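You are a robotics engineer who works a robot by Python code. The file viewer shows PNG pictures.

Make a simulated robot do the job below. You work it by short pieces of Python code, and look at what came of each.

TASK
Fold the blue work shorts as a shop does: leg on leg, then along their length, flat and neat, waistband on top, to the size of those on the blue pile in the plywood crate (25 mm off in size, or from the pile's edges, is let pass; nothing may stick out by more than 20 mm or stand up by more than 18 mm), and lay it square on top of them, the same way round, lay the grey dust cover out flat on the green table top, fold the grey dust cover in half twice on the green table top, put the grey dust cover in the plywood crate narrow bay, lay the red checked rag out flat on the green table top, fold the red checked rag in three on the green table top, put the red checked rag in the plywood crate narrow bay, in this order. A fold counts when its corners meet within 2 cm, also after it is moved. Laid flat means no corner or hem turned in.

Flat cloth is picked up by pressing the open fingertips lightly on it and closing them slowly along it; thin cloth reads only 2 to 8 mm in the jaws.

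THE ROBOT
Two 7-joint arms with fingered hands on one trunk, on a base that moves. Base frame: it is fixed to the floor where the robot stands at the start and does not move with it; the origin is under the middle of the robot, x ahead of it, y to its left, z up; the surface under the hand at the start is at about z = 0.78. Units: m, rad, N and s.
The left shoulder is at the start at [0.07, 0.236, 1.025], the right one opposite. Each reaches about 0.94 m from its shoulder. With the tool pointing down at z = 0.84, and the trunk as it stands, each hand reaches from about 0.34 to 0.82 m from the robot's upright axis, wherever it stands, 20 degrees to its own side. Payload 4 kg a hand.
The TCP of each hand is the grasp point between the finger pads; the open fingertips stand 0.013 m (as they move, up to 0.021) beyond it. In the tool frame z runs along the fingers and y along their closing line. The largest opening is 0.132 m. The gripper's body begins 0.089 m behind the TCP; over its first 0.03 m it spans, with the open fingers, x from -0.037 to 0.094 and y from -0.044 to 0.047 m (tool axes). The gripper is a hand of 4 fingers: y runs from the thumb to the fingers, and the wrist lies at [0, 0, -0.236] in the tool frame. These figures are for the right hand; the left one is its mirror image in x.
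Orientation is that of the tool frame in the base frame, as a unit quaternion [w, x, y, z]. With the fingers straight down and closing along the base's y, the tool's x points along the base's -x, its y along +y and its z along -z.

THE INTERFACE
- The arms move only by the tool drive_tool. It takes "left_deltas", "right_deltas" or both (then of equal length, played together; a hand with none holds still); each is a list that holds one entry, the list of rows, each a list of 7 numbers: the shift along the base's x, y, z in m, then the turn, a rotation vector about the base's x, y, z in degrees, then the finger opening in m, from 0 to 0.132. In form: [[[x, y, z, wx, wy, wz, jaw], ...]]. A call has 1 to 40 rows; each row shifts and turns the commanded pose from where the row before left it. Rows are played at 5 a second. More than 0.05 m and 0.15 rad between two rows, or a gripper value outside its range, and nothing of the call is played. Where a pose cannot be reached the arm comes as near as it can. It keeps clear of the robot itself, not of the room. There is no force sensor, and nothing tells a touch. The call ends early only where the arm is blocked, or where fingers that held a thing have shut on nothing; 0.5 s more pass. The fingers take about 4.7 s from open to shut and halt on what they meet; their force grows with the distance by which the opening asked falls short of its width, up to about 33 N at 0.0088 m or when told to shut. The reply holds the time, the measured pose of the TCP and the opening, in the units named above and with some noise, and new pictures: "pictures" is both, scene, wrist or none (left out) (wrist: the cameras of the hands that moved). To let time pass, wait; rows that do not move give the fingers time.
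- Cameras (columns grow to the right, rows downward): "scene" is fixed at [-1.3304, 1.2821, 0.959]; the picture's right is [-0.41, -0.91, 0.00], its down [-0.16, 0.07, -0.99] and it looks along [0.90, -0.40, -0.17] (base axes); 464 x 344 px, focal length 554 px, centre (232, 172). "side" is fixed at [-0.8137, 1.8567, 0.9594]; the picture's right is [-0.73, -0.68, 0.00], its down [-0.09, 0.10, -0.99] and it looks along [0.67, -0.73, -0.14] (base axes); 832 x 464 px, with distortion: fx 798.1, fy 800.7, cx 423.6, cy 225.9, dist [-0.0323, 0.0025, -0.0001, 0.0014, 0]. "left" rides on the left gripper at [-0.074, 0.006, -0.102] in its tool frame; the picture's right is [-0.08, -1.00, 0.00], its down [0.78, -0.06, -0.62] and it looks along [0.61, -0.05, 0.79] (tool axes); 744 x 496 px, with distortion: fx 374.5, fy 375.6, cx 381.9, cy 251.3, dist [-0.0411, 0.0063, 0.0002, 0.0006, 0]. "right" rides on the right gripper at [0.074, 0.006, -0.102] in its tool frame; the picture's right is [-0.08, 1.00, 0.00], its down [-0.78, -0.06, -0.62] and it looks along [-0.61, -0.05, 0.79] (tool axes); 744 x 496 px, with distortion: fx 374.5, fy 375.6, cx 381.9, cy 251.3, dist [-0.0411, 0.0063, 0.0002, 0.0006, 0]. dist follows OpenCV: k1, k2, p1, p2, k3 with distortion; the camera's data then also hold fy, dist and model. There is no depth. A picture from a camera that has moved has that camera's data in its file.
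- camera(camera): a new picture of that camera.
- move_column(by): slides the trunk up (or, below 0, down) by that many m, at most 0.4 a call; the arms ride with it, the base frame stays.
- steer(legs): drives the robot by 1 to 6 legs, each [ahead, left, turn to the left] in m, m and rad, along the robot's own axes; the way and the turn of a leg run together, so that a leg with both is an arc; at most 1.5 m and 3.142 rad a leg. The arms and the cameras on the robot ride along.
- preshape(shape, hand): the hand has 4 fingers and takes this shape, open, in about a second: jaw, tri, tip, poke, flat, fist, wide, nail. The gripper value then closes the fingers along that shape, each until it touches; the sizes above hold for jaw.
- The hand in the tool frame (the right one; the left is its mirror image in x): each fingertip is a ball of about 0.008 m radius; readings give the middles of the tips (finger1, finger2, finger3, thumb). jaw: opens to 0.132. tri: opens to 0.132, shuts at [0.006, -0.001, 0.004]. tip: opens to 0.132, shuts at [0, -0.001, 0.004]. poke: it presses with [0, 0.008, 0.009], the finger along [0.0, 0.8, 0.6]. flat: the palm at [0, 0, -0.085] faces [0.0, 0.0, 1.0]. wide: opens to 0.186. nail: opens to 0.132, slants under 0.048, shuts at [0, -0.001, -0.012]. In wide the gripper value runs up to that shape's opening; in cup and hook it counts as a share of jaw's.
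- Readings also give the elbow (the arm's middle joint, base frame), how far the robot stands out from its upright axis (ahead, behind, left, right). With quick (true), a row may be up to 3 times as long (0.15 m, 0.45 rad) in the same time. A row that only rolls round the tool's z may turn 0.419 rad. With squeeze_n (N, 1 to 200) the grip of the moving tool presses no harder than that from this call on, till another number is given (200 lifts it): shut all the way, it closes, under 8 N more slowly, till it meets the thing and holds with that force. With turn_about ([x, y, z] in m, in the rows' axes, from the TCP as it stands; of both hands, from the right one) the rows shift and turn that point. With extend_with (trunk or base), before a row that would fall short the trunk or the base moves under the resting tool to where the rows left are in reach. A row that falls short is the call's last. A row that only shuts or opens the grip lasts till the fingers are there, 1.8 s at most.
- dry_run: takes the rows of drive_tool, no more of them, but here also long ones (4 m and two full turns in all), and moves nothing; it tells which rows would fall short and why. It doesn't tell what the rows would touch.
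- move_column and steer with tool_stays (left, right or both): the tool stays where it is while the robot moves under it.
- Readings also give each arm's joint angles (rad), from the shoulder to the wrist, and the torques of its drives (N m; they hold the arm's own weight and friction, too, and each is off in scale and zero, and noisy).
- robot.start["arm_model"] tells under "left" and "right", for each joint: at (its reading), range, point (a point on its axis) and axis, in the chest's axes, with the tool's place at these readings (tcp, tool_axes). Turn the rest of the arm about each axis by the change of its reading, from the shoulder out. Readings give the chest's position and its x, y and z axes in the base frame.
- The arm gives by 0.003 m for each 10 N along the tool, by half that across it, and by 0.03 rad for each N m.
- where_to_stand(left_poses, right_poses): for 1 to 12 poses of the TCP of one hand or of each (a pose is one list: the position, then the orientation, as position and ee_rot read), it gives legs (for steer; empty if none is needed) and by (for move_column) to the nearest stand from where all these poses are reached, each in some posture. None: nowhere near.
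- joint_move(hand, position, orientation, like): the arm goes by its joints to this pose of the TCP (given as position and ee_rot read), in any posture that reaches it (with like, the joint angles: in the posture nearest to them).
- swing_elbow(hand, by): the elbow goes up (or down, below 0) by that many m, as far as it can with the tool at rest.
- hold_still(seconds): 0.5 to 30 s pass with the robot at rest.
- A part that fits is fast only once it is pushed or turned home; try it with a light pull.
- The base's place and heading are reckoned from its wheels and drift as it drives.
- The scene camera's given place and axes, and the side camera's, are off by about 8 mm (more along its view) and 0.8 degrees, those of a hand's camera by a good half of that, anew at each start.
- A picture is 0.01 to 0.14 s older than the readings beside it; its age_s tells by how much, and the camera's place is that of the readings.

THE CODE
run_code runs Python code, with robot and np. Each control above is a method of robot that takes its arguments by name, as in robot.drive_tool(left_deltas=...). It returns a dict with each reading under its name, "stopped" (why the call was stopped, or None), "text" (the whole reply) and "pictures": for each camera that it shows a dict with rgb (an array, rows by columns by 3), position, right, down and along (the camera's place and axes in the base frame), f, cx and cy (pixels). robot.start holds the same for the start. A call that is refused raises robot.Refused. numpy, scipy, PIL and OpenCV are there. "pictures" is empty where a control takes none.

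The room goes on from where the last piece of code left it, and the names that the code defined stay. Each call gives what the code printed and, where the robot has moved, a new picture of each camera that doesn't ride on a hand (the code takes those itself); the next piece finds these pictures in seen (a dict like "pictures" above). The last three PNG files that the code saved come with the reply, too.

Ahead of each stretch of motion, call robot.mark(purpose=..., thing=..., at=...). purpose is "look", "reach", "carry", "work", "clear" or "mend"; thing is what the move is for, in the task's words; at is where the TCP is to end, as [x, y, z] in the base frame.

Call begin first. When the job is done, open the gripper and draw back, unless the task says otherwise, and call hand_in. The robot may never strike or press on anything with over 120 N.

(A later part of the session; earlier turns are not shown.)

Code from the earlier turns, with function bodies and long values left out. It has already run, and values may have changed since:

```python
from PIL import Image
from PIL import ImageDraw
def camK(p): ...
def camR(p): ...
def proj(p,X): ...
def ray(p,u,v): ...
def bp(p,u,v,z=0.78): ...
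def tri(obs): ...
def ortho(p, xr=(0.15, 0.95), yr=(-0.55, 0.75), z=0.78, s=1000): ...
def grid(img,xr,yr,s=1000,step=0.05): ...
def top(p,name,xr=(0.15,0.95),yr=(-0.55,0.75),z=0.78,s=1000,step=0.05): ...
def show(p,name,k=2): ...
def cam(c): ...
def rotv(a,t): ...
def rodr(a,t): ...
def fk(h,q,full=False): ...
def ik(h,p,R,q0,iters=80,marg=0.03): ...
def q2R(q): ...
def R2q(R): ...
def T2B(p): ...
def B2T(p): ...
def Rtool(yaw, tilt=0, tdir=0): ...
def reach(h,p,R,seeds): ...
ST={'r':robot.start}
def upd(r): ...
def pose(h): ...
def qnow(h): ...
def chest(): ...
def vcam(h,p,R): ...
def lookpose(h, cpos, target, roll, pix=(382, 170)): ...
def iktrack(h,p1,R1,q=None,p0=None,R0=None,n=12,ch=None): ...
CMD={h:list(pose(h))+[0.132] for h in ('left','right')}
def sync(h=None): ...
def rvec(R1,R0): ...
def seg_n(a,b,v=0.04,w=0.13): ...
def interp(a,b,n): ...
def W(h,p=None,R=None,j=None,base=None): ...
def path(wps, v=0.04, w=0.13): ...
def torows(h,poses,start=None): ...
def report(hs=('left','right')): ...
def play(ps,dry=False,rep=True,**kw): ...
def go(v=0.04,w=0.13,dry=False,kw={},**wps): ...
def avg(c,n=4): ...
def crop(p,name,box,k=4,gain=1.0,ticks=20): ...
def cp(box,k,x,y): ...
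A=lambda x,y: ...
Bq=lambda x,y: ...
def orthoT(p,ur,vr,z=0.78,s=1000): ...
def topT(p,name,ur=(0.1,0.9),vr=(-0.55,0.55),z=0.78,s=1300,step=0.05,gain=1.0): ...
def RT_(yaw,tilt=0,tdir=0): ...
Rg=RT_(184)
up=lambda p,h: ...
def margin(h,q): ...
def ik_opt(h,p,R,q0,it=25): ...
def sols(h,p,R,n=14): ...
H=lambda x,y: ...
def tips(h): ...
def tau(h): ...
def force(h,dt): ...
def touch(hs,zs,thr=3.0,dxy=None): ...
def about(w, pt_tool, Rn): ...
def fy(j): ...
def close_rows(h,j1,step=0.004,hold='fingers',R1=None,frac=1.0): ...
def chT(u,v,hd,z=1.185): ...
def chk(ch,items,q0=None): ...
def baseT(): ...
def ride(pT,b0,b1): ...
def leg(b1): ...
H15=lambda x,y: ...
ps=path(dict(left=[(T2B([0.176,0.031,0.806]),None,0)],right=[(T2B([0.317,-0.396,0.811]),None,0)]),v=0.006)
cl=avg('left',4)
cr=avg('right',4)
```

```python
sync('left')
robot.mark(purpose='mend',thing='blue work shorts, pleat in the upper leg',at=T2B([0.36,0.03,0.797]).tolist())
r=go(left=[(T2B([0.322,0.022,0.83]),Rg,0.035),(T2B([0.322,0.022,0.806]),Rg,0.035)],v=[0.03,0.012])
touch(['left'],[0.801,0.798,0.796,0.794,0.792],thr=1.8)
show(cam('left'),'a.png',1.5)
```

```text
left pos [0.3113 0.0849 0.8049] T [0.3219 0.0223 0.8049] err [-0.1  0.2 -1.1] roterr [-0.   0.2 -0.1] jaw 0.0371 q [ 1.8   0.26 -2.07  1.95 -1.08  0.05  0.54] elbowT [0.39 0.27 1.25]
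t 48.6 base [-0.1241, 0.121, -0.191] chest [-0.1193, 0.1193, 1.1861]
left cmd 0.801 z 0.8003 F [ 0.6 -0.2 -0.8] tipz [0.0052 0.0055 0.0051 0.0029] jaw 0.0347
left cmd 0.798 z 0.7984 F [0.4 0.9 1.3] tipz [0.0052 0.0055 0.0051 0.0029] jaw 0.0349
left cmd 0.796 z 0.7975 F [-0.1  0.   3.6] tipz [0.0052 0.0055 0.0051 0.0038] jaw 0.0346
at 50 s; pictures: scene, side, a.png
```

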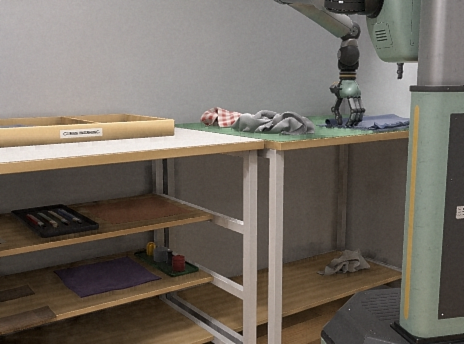

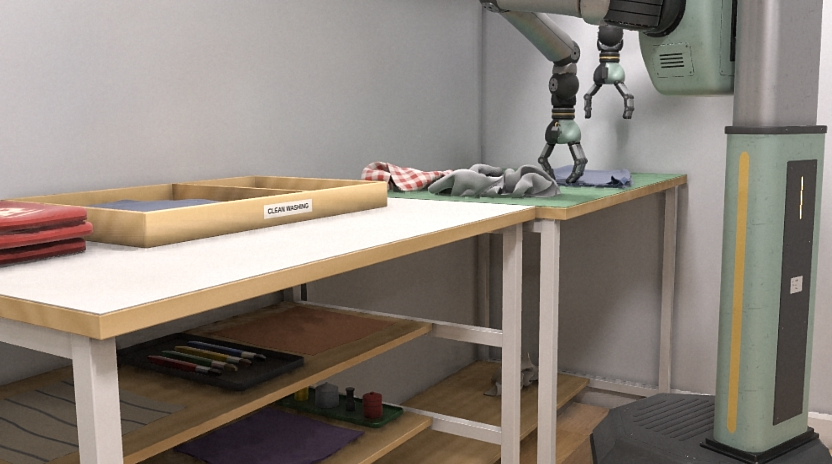

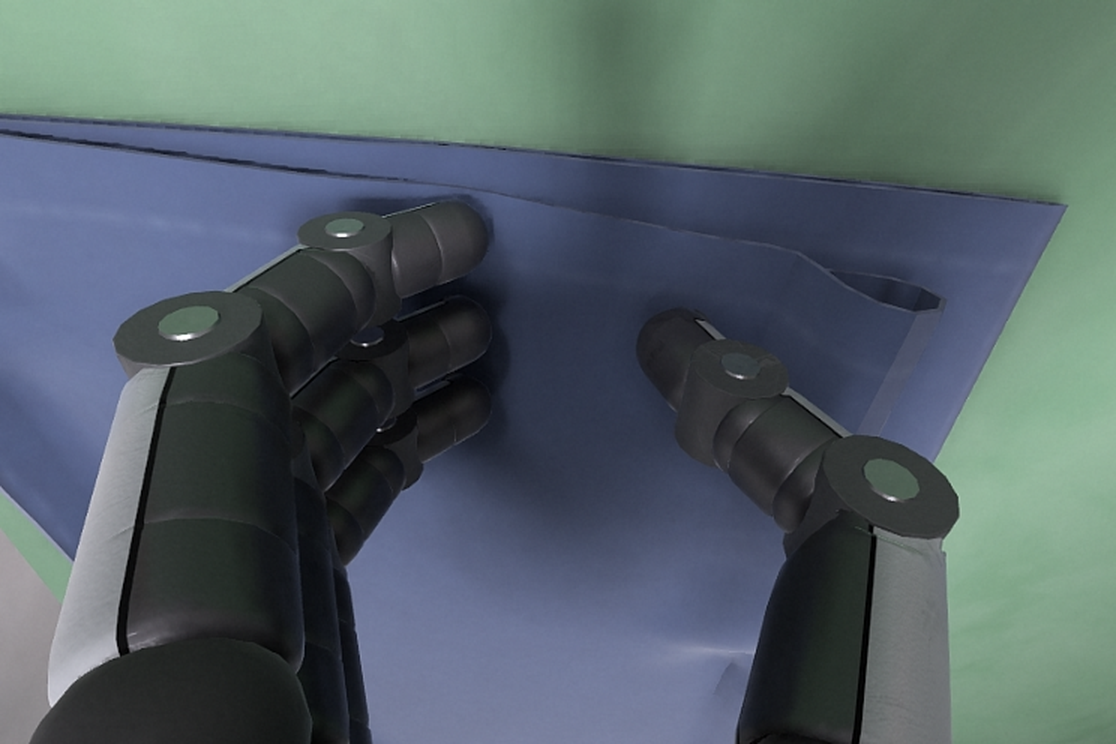

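```python
p=CMD['left'][0]
r=go(left=[(p+T2B([0.02,0.005,0.0005]),None,None)],v=0.006)
cl=cam('left'); cr=cam('right'); show(cl,'a.png',1.5); topT(cl,'b.png',(0.1,0.55),(-0.3,0.12),z=0.785,s=2200); crop(cr,'c.png',(250,260,570,450),4,1.2)
```

```text
left pos [0.3292 0.0929 0.7977] T [0.341  0.0266 0.7977] err [-0.9 -0.6  1.2] roterr [-0.1  0.2 -0. ] jaw 0.036 q [ 1.79  0.29 -2.09  1.91 -1.07  0.06  0.47] elbowT [0.4  0.27 1.24]
t 51.6 base [-0.1241, 0.121, -0.191] chest [-0.1202, 0.1193, 1.1863]
at 52 s; pictures: scene, side, a.png, b.png, c.png
```

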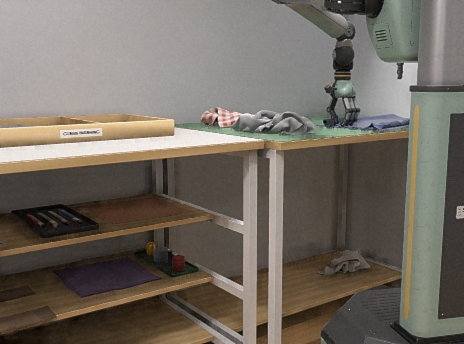

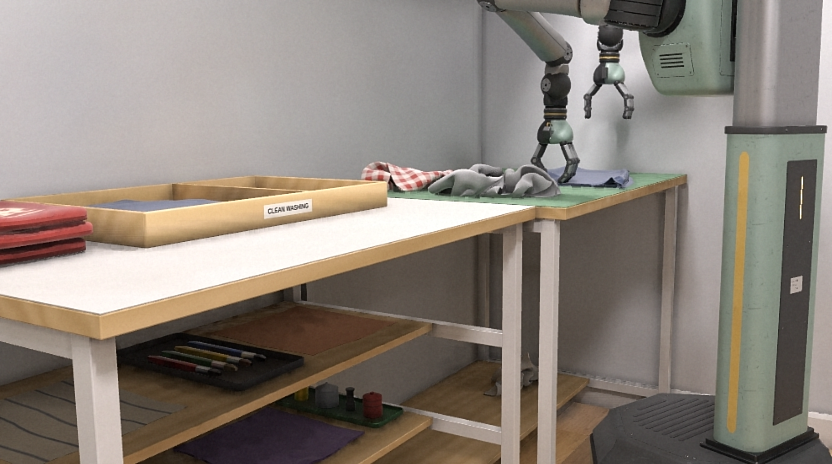

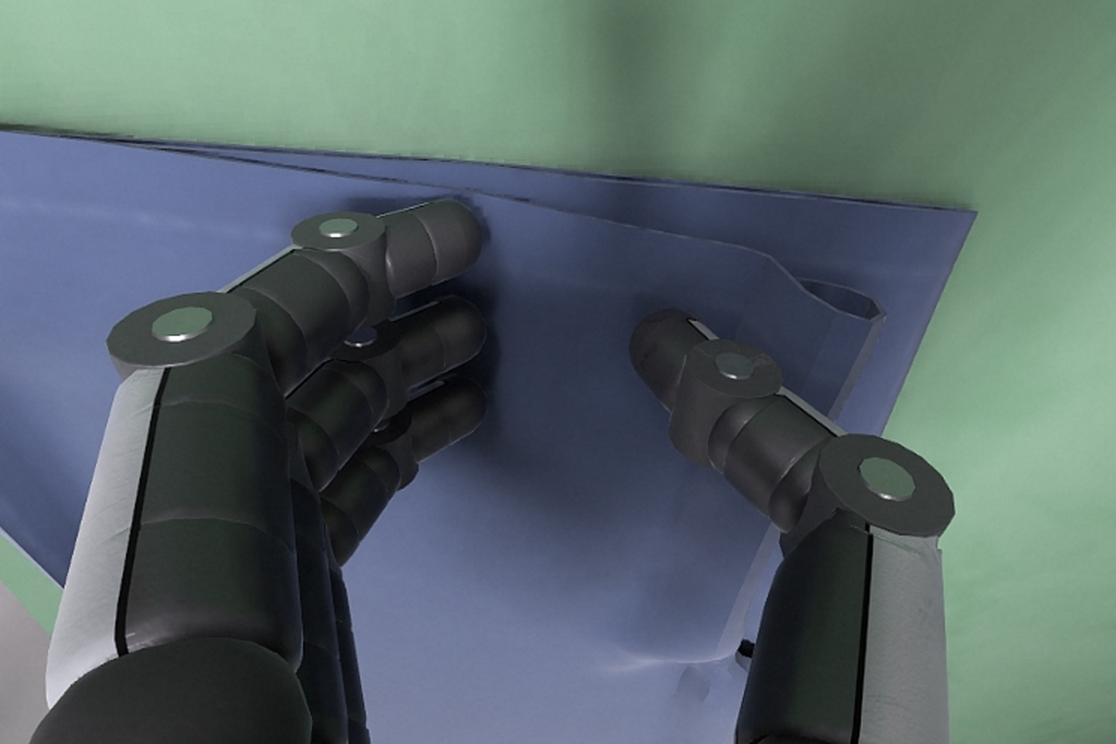

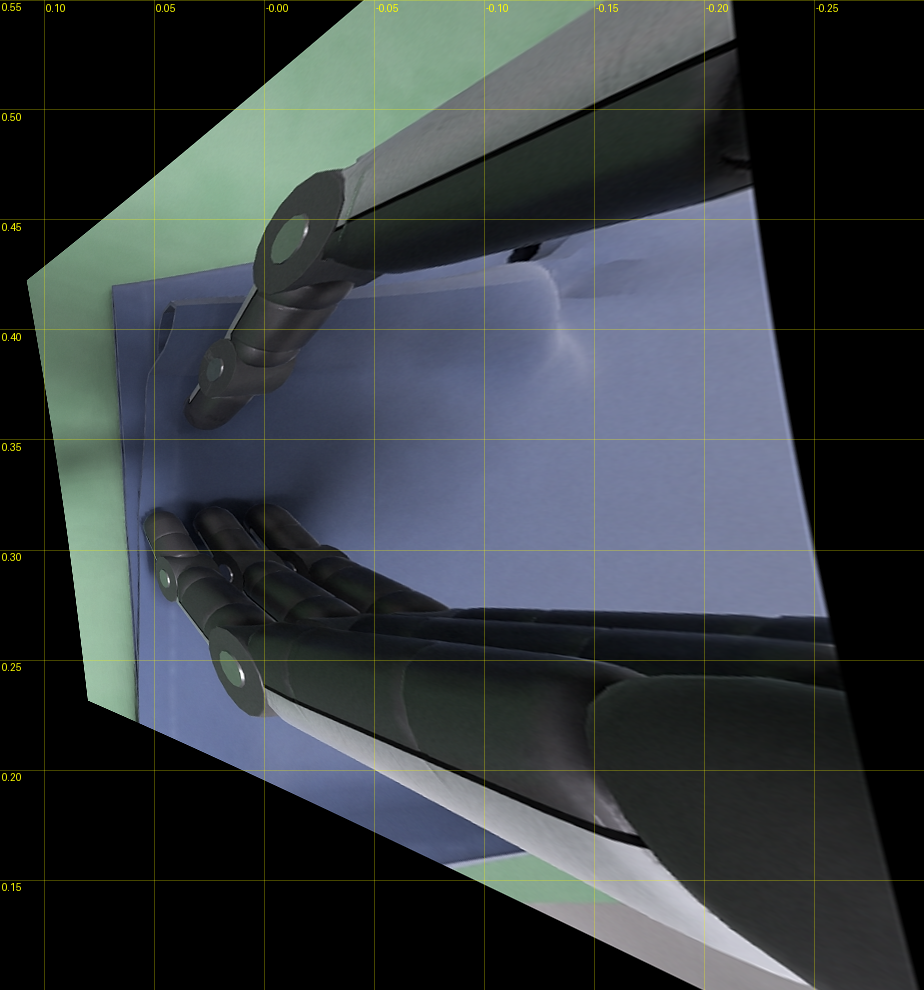

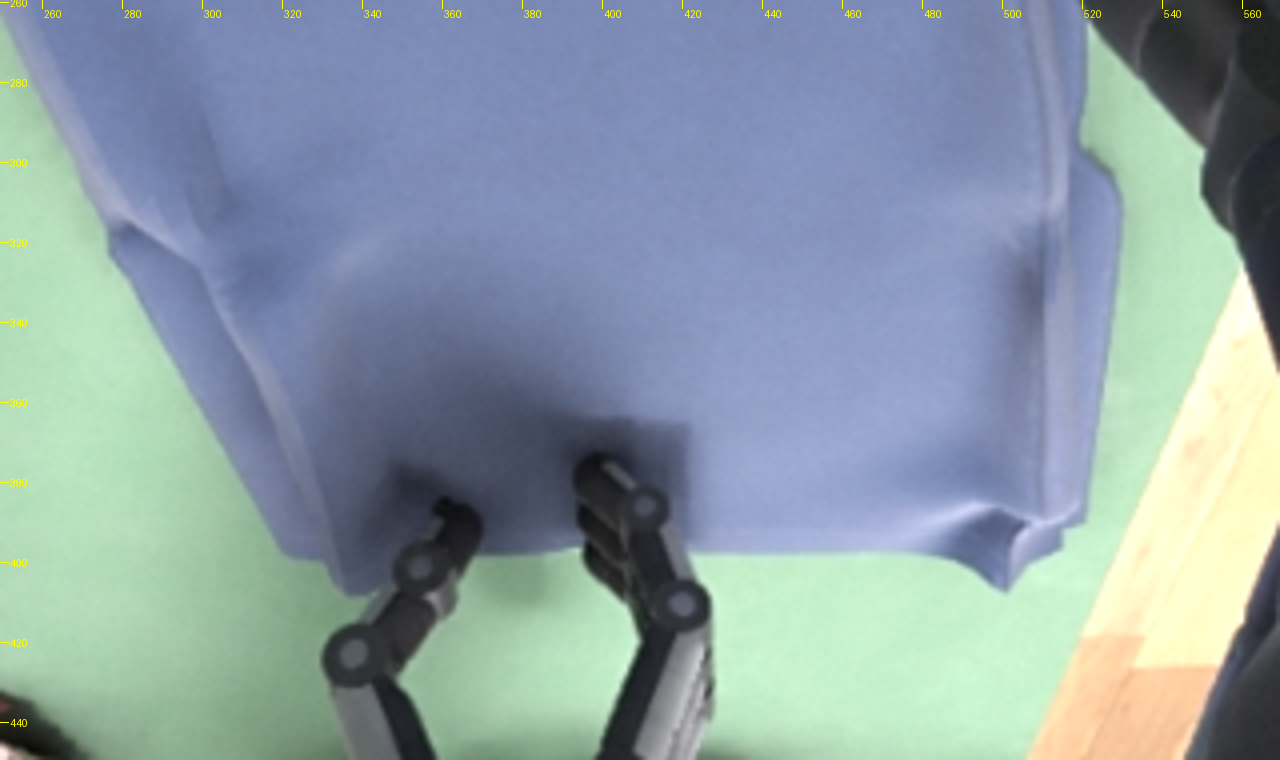

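```python
p=CMD['left'][0]
r=go(left=[(p+T2B([0.02,0.004,0.0]),None,None)],v=0.006)
cl=cam('left'); cr=cam('right'); show(cl,'a.png',1.5); crop(cr,'c.png',(250,260,570,450),4,1.2); crop(avg('side',3),'b.png',(480,140,700,220),6,1.2)
```

```text
left pos [0.3477 0.1004 0.7973] T [0.3606 0.0303 0.7973] err [-1.2 -0.9  0.8] roterr [-0.   0.3 -0. ] jaw 0.032 q [ 1.79  0.31 -2.1   1.86 -1.07  0.08  0.41] elbowT [0.4  0.28 1.25]
t 53.4 base [-0.1241, 0.121, -0.191] chest [-0.1201, 0.1193, 1.1863]
at 54 s; pictures: scene, side, a.png, c.png, b.png
```

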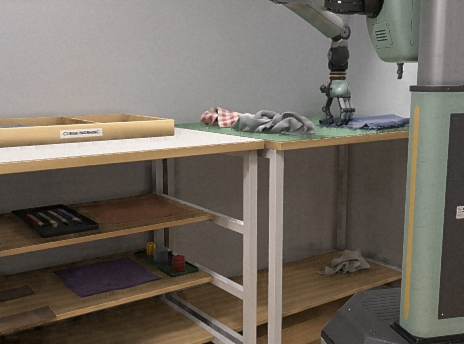

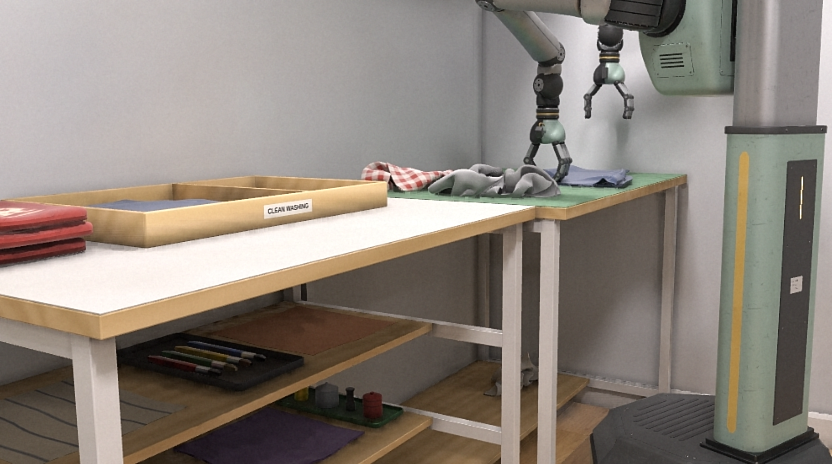

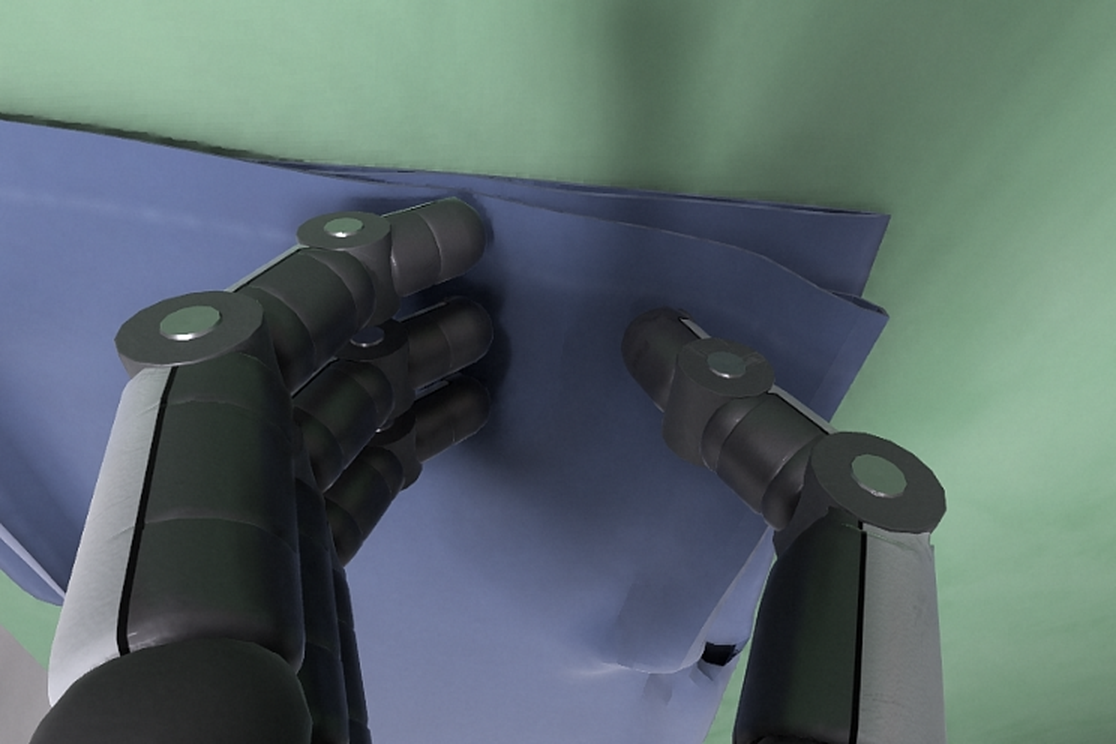

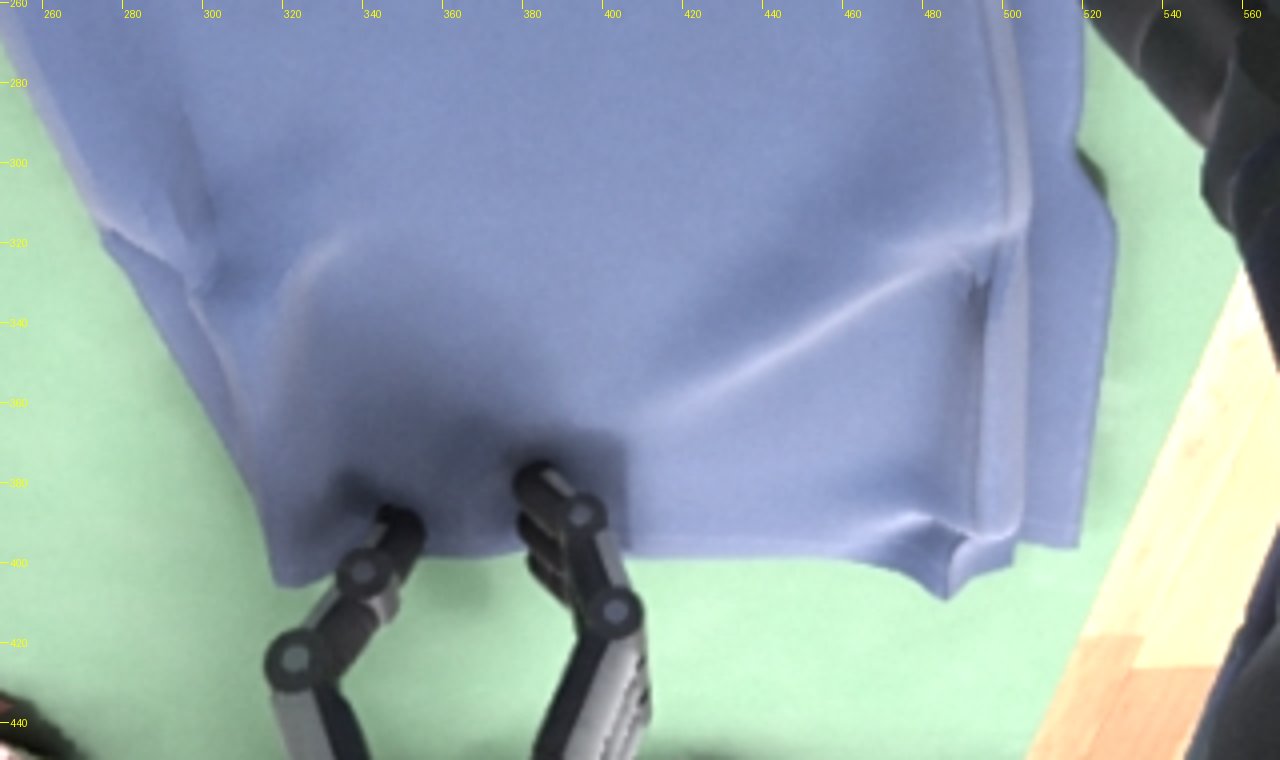

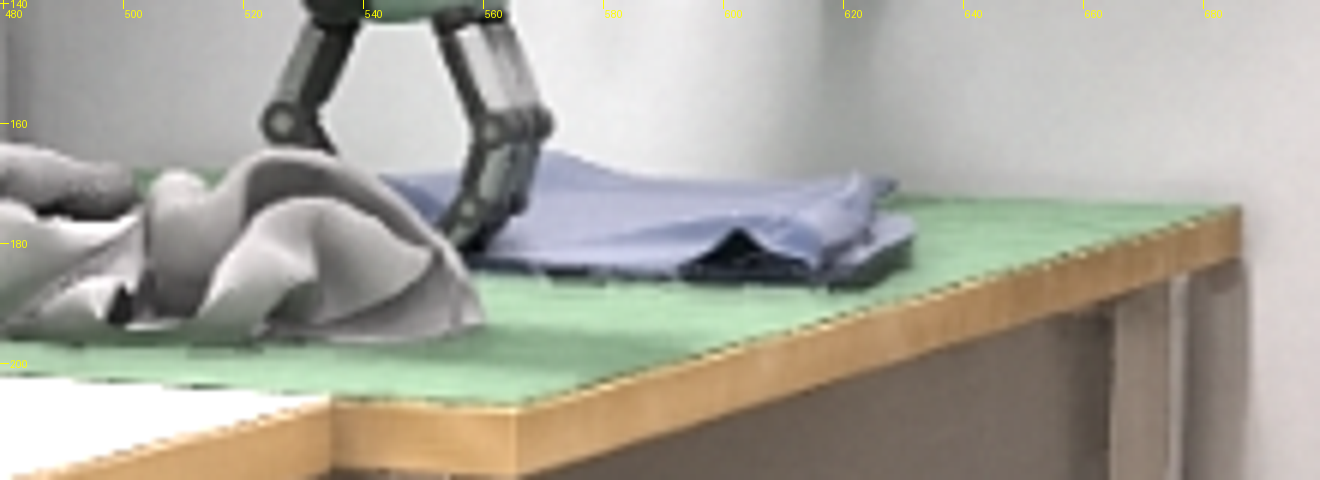

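```python
sync('right')
Rf=RT_(93.6)
robot.mark(purpose='reach',thing='blue work shorts, both ends of the length fold',at=T2B([0.45,-0.15,0.80]).tolist())
p=CMD['left'][0]
ps=path(dict(left=[(up(p,0.04),None,0.04),(T2B([0.42,-0.10,0.94]),Rf,0.132)],right=[(T2B([0.31,-0.345,0.96]),RT_(172),0.10),(T2B([0.18,-0.17,0.92]),Rf,0.132)]),v=[0.015,0.03])
play(ps,dry=True)
r=play(ps)
for h in ('left','right'):
    r=upd(robot.preshape(shape='tip',hand=h)); CMD[h][2]=0.132; print(r[h+'_fingertips'],r[h+'_gripper_width'])
cl=avg('left',3);cr=avg('right',3)
show(cl,'a.png',1.5);show(cr,'b.png',1.5)
a=orthoT(cl,(0.1,0.55),(-0.5,0.12),0.783,1500); b=orthoT(cr,(0.1,0.55),(-0.5,0.12),0.783,1500)
im=Image.new('RGB',(a.shape[1],a.shape[0]*2)); im.paste(grid(a,(0.1,0.55),(-0.5,0.12),1500),(0,0)); im.paste(grid(b,(0.1,0.55),(-0.5,0.12),1500),(0,a.shape[0])); im.save('c.png')
```

```text
every row is in reach
left fingertips at the last pose, as now bent (base frame): [[0.446, 0.015, 0.935], [0.425, 0.008, 0.935], [0.402, 0.003, 0.935], [0.437, -0.038, 0.937]]
right fingertips at the last pose, as now bent (base frame): [[0.173, -0.082, 0.915], [0.195, -0.076, 0.915], [0.218, -0.07, 0.914], [0.226, -0.189, 0.916]]
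left pos [ 0.431  -0.0165  0.9395] T [ 0.4194 -0.1006  0.9395] err [-0.5 -0.7 -0.5] roterr [ 0.2  0.3 -0.2] jaw 0.0911 q [ 2.11 -0.08 -2.24  1.37 -0.97  0.66 -1.22] elbowT [0.32 0.17 1.35]
right pos [ 0.2105 -0.132   0.9204] T [ 0.1806 -0.1707  0.9204] err [ 0.7 -0.6  0.4] roterr [-0.1  0.1  0.2] jaw 0.131 q [ 2.1   0.75 -1.99  2.4  -1.26  0.22  1.14] elbowT [ 0.02 -0.39  1.31]
t 57.2 base [-0.1241, 0.121, -0.191] chest [-0.1199, 0.1191, 1.1847]
[[-0.0231, 0.0976, -0.0076], [-0.0002, 0.0747, 0.0053], [0.023, 0.0973, -0.0081], [-0.0001, -0.0759, 0.0032]] 0.1319
[[0.0235, 0.1003, -0.0099], [-0.0005, 0.0736, 0.0052], [-0.0232, 0.101, -0.0112], [0.0002, -0.0759, 0.0029]] 0.1319
at 59 s; pictures: scene, side, a.png, b.png, c.png
```

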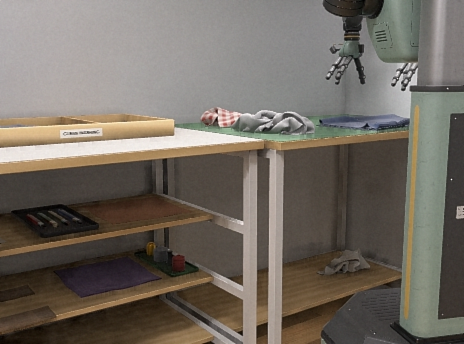

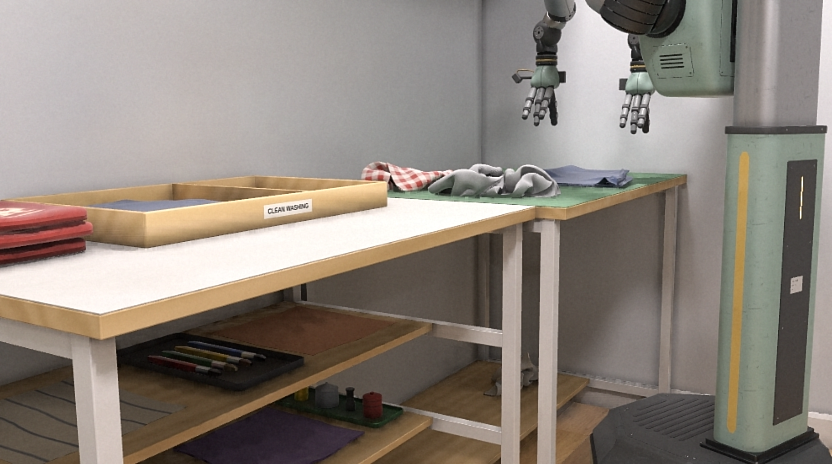

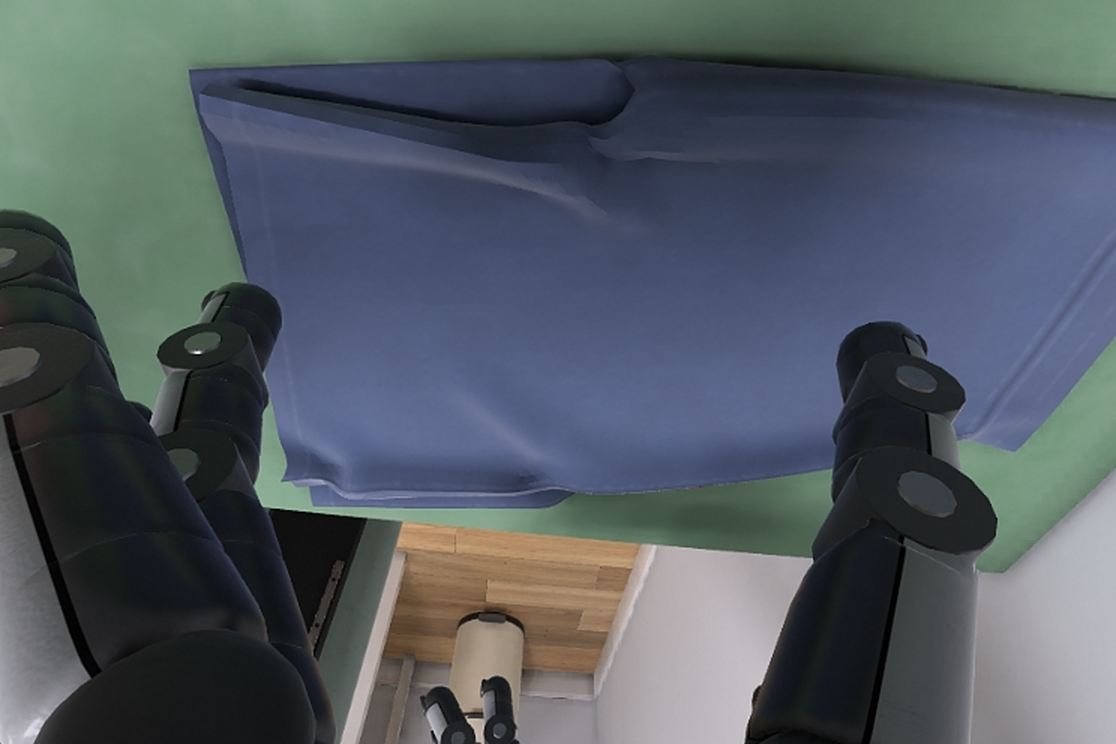

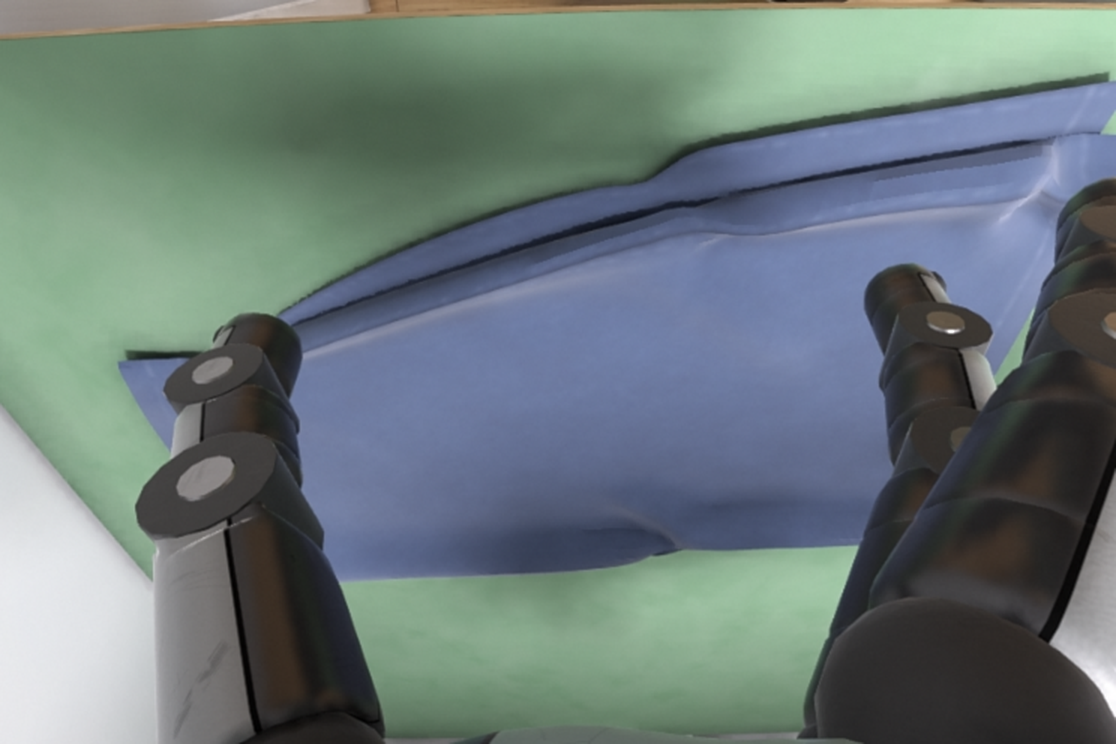

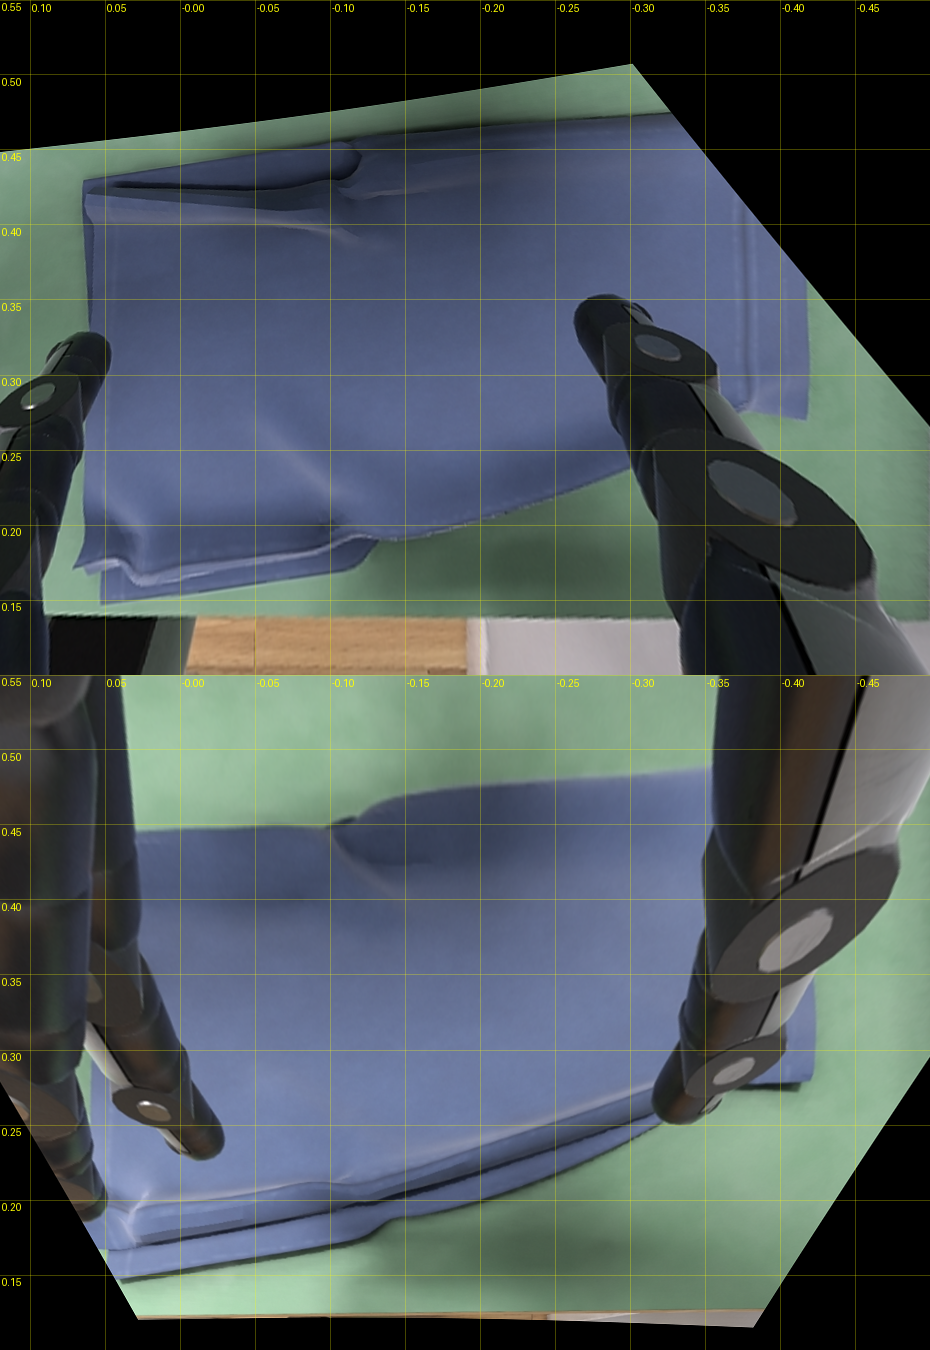

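```python
sync()
RL=RT_(94,2,94); RR=RT_(102,2,102)
gl=T2B([0.452,-0.149,0.815]); gr=T2B([0.198,-0.166,0.815])
ps=path(dict(left=[(up(gl,0.04),RL,0.045),(gl,None,None)],right=[(up(gr,0.04),RR,0.045),(gr,None,None)]),v=[0.008,0.012])
r=play(ps)
for h in ('left','right'): print(h,[B2T(t) for t in tips(h)])
cl=cam('left');cr=cam('right')
show(cl,'a.png',1.5);show(cr,'b.png',1.5)
```

```text
left pos [ 0.4721 -0.0574  0.8153] T [ 0.4517 -0.1488  0.8153] err [-0.3  0.1  0.3] roterr [-0.1 -0.2 -0.1] jaw 0.0446 q [ 1.71 -0.3  -2.29  0.8  -1.1   0.61 -1.49] elbowT [0.31 0.09 1.21]
right pos [ 0.2261 -0.1244  0.8148] T [ 0.1973 -0.1663  0.8148] err [-0.6 -0.4 -0.2] roterr [-0.   0.2  0. ] jaw 0.0445 q [ 1.85  0.68 -2.12  2.24 -1.12 -0.03  0.89] elbowT [ 0.06 -0.39  1.25]
t 63.5 base [-0.1241, 0.121, -0.191] chest [-0.1194, 0.119, 1.1845]
left [array([ 0.4677, -0.0456,  0.831 ]), array([ 0.4496, -0.1191,  0.8118]), array([ 0.4232, -0.0489,  0.8305]), array([ 0.4535, -0.1809,  0.8113])]
right [array([ 0.1538, -0.0716,  0.8298]), array([ 0.1906, -0.1363,  0.8109]), array([ 0.199 , -0.0624,  0.83  ]), array([ 0.2046, -0.1974,  0.8095])]
at 64 s; pictures: scene, side, a.png, b.png
```

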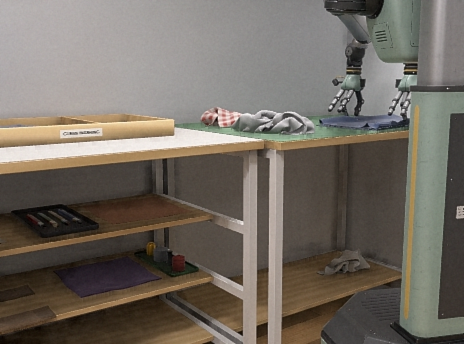

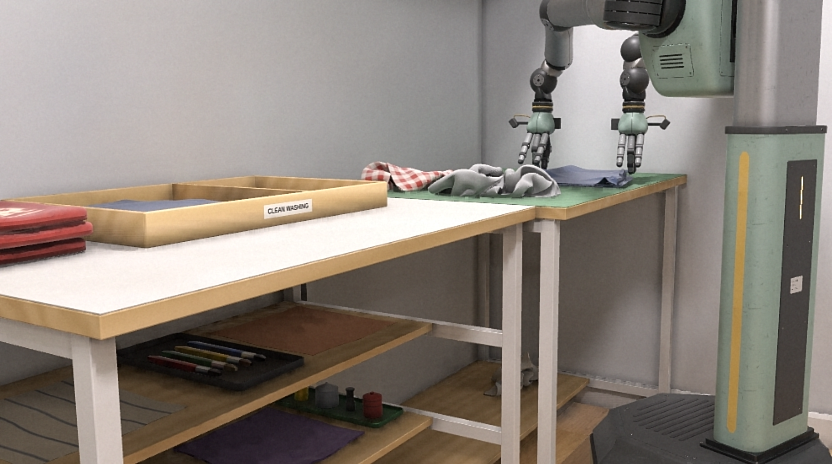

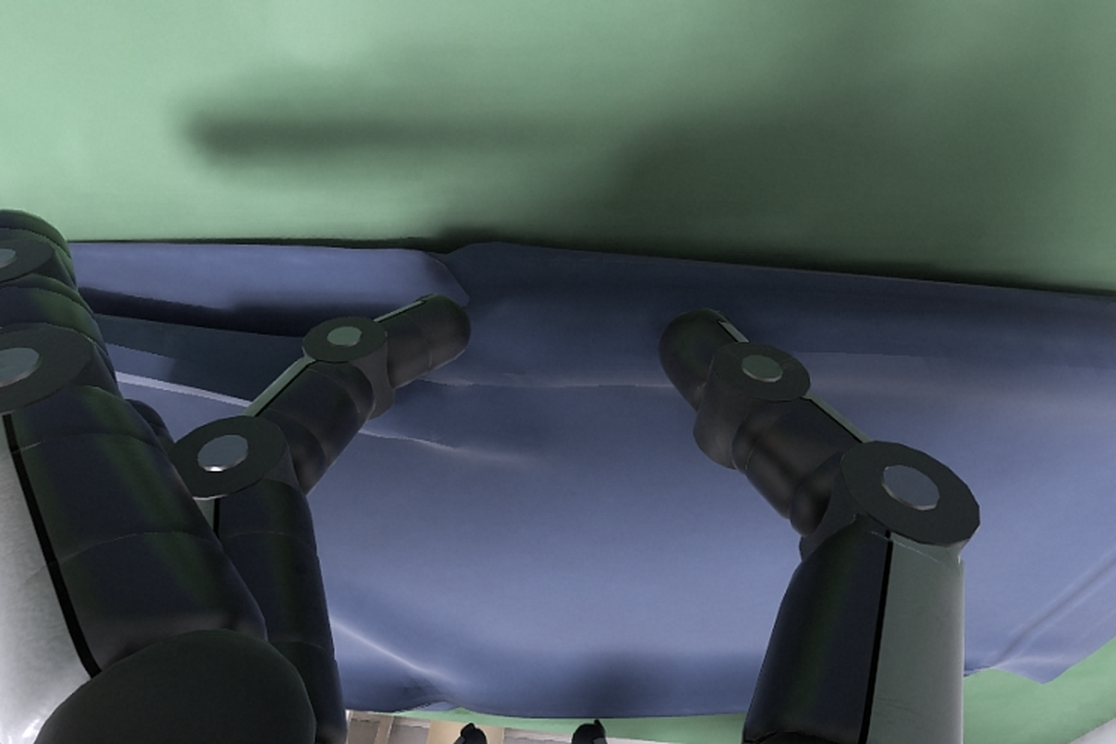

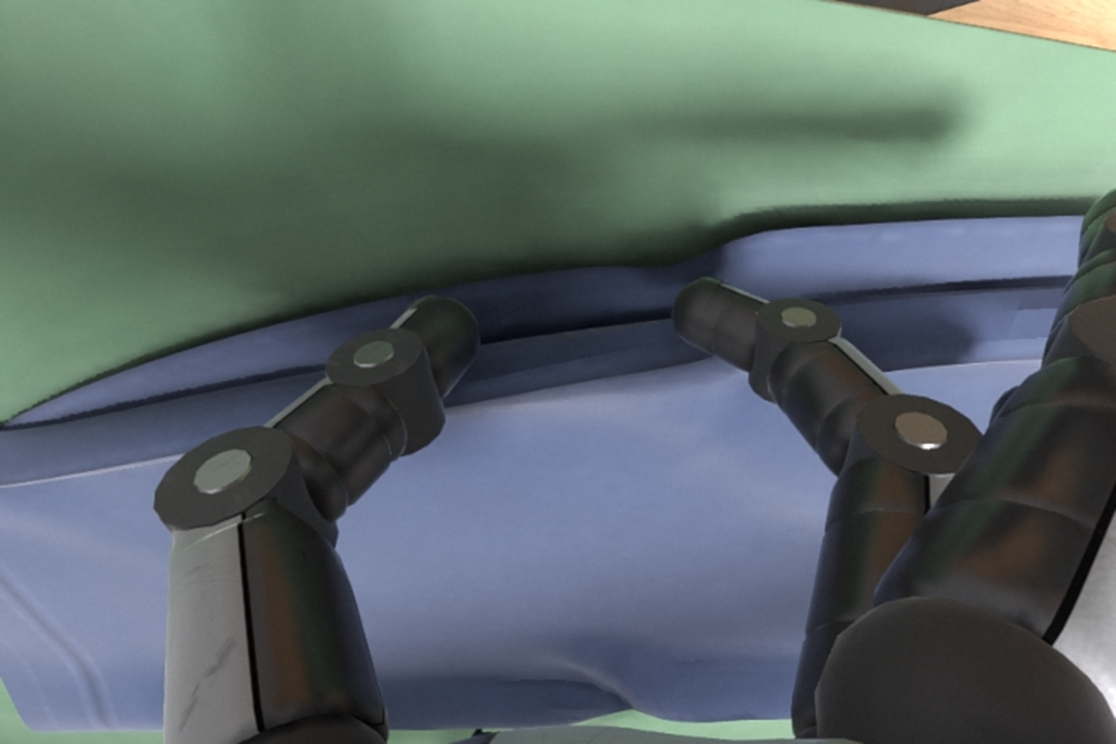

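```python
def overlay(h,p,name,zs=(0.784,),k=2,gain=1.3,box=None,extra=()):
    a=np.clip(p['rgb'].astype(float)*gain,0,255).astype(np.uint8)
    im=Image.fromarray(a).resize((744*k,496*k),Image.BICUBIC); d=ImageDraw.Draw(im)
    T=tips(h); idx=(1,3) if ST['r'][h+'_shape']=='tip' else range(4)
    for i in idx:
        t=T[i]; u,v=(proj(p,t)+.5)*k; rr=0.008/np.linalg.norm(t-p['position'])*374.5*k
        d.ellipse([u-rr,v-rr,u+rr,v+rr],outline=(255,0,0))
        for z in zs:
            u,v=(proj(p,[t[0],t[1],z])+.5)*k; d.line([(u-8,v),(u+8,v)],fill=(255,255,0),width=2); d.line([(u,v-8),(u,v+8)],fill=(255,255,0),width=2)
    for X in extra:
        u,v=(proj(p,X)+.5)*k; d.ellipse([u-4,v-4,u+4,v+4],outline=(0,255,255),width=2)
    if box: im=im.crop([b*k for b in box])
    im.save(name)
overlay('left',cl,'a.png',(0.792,),k=3,box=(200,100,600,350)); overlay('right',cr,'b.png',(0.784,),k=3,box=(200,100,600,350))
```

```text
at 64 s; pictures: a.png, b.png
```

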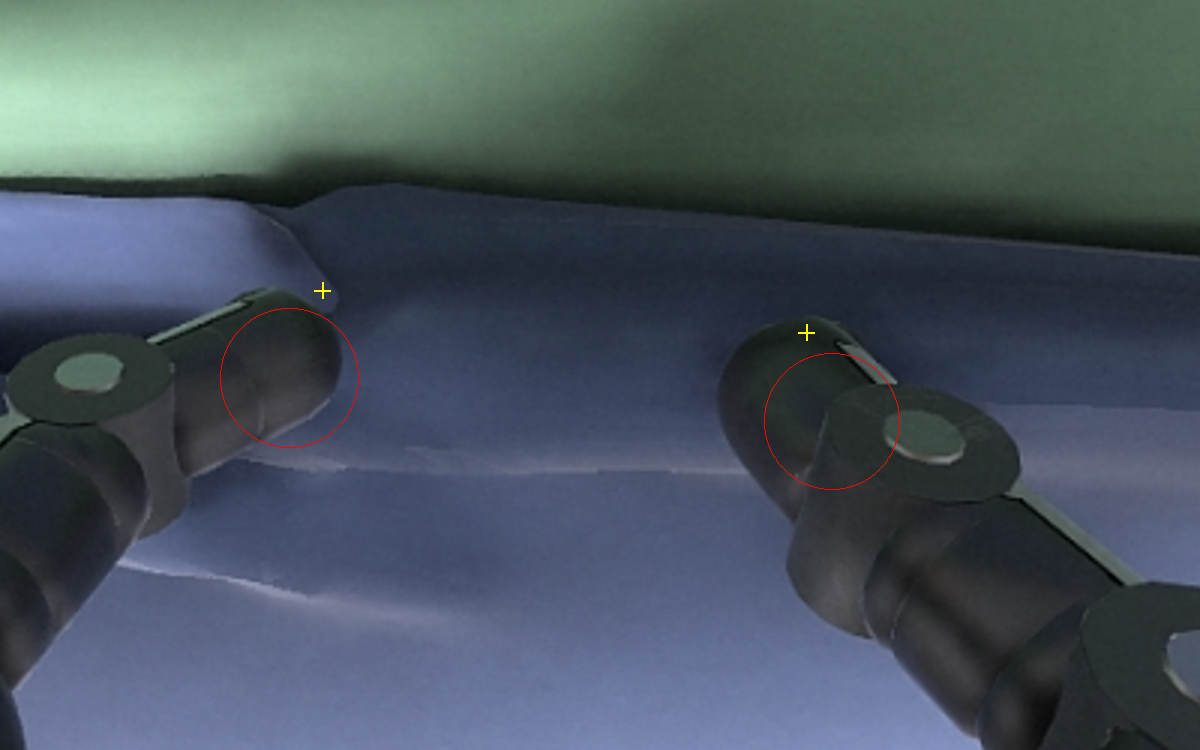

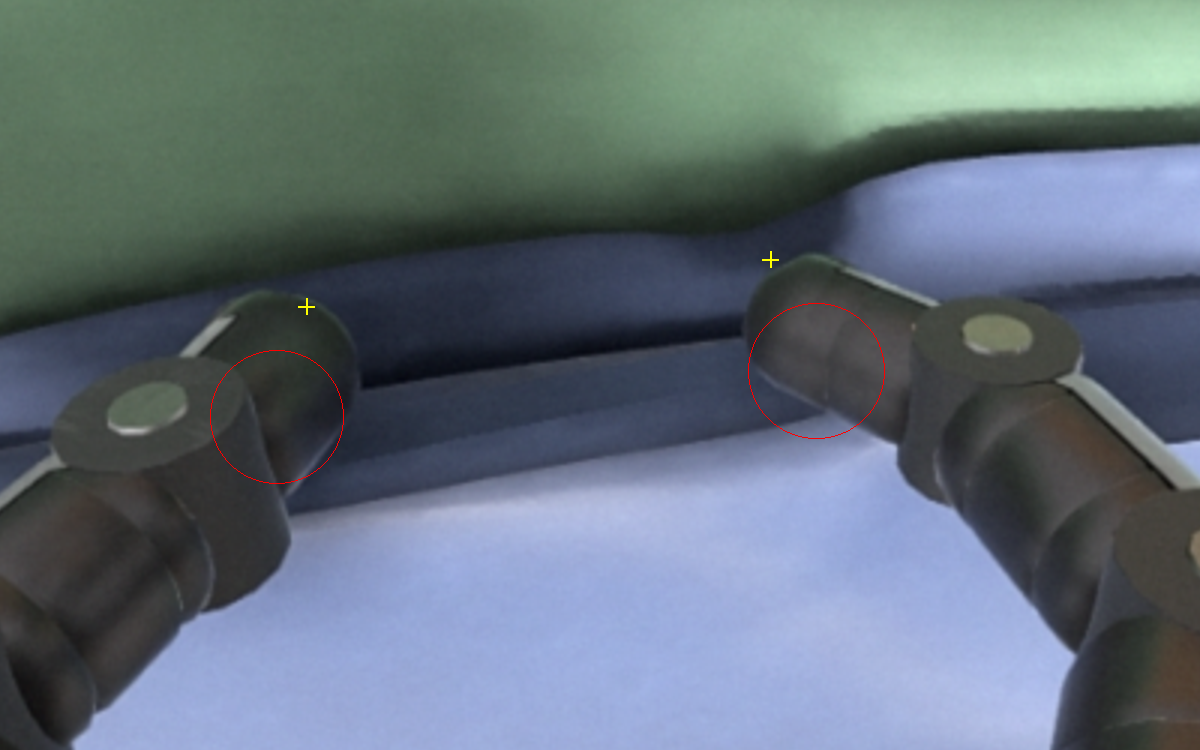

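```python
CORR={'left':(0.0024,0.0017),'right':(0.0,0.005)}
def cam(c):
    p=dict(robot.camera(camera=c)['pictures'][c])
    if c in CORR: p['position']=p['position']+CORR[c][0]*p['right']+CORR[c][1]*p['down']
    return p
r=go(left=[(T2B([0.452,-0.150,0.803]),None,None)],right=[(T2B([0.205,-0.165,0.803]),None,None)],v=0.006)
touch(['left','right'],[0.799,0.796,0.794,0.792,0.790,0.788],thr=3.0)
report()
cl=cam('left');cr=cam('right')
overlay('left',cl,'a.png',(0.784,),k=3,box=(200,100,600,350)); overlay('right',cr,'b.png',(0.784,),k=3,box=(200,100,600,350))
```

```text
left pos [ 0.4726 -0.0578  0.803 ] T [ 0.4521 -0.1493  0.803 ] err [-0.   0.7  0. ] roterr [-0.1 -0.2 -0. ] jaw 0.0446 q [ 1.69 -0.31 -2.3   0.77 -1.09  0.61 -1.49] elbowT [0.31 0.09 1.2 ]
right pos [ 0.2327 -0.1221  0.8029] T [ 0.2043 -0.1653  0.8029] err [-0.7 -0.5 -0.1] roterr [-0.   0.2  0. ] jaw 0.0445 q [ 1.82  0.66 -2.13  2.21 -1.11 -0.05  0.87] elbowT [ 0.07 -0.39  1.24]
t 64.6 base [-0.1241, 0.121, -0.191] chest [-0.1194, 0.1189, 1.1845]
left cmd 0.799 z 0.7997 F [0.7 0.2 0.2] tipz [-0.0124  0.0044 -0.012   0.003 ] jaw 0.045
right cmd 0.799 z 0.7988 F [ 0.4  0.7 -0.2] tipz [-0.0113  0.005  -0.0117  0.0042] jaw 0.0445
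left cmd 0.796 z 0.7975 F [0.3 0.8 1.9] tipz [-0.0124  0.0044 -0.012   0.004 ] jaw 0.0446
right cmd 0.796 z 0.7965 F [-0.4 -1.3  3.3] tipz [-0.0113  0.005  -0.0117  0.0042] jaw 0.0446
left cmd 0.794 z 0.796 F [0.5 0.3 3.5] tipz [-0.0124  0.0047 -0.012   0.004 ] jaw 0.0452
left pos [ 0.4732 -0.0581  0.796 ] T [ 0.4526 -0.1497  0.796 ] err [0.6 0.4 2. ] roterr [-0.3 -0.3 -0. ] jaw 0.0452 q [ 1.67 -0.32 -2.31  0.76 -1.08  0.6  -1.49] elbowT [0.31 0.09 1.2 ]
right pos [ 0.2326 -0.1217  0.7965] T [ 0.2042 -0.1649  0.7965] err [-0.8 -0.1  0.5] roterr [-0.2  0.1  0. ] jaw 0.0448 q [ 1.81  0.66 -2.13  2.2  -1.1  -0.06  0.87] elbowT [ 0.07 -0.39  1.24]
t 66.9 base [-0.1241, 0.121, -0.191] chest [-0.12, 0.1192, 1.1846]
at 67 s; pictures: scene, side, a.png, b.png
```

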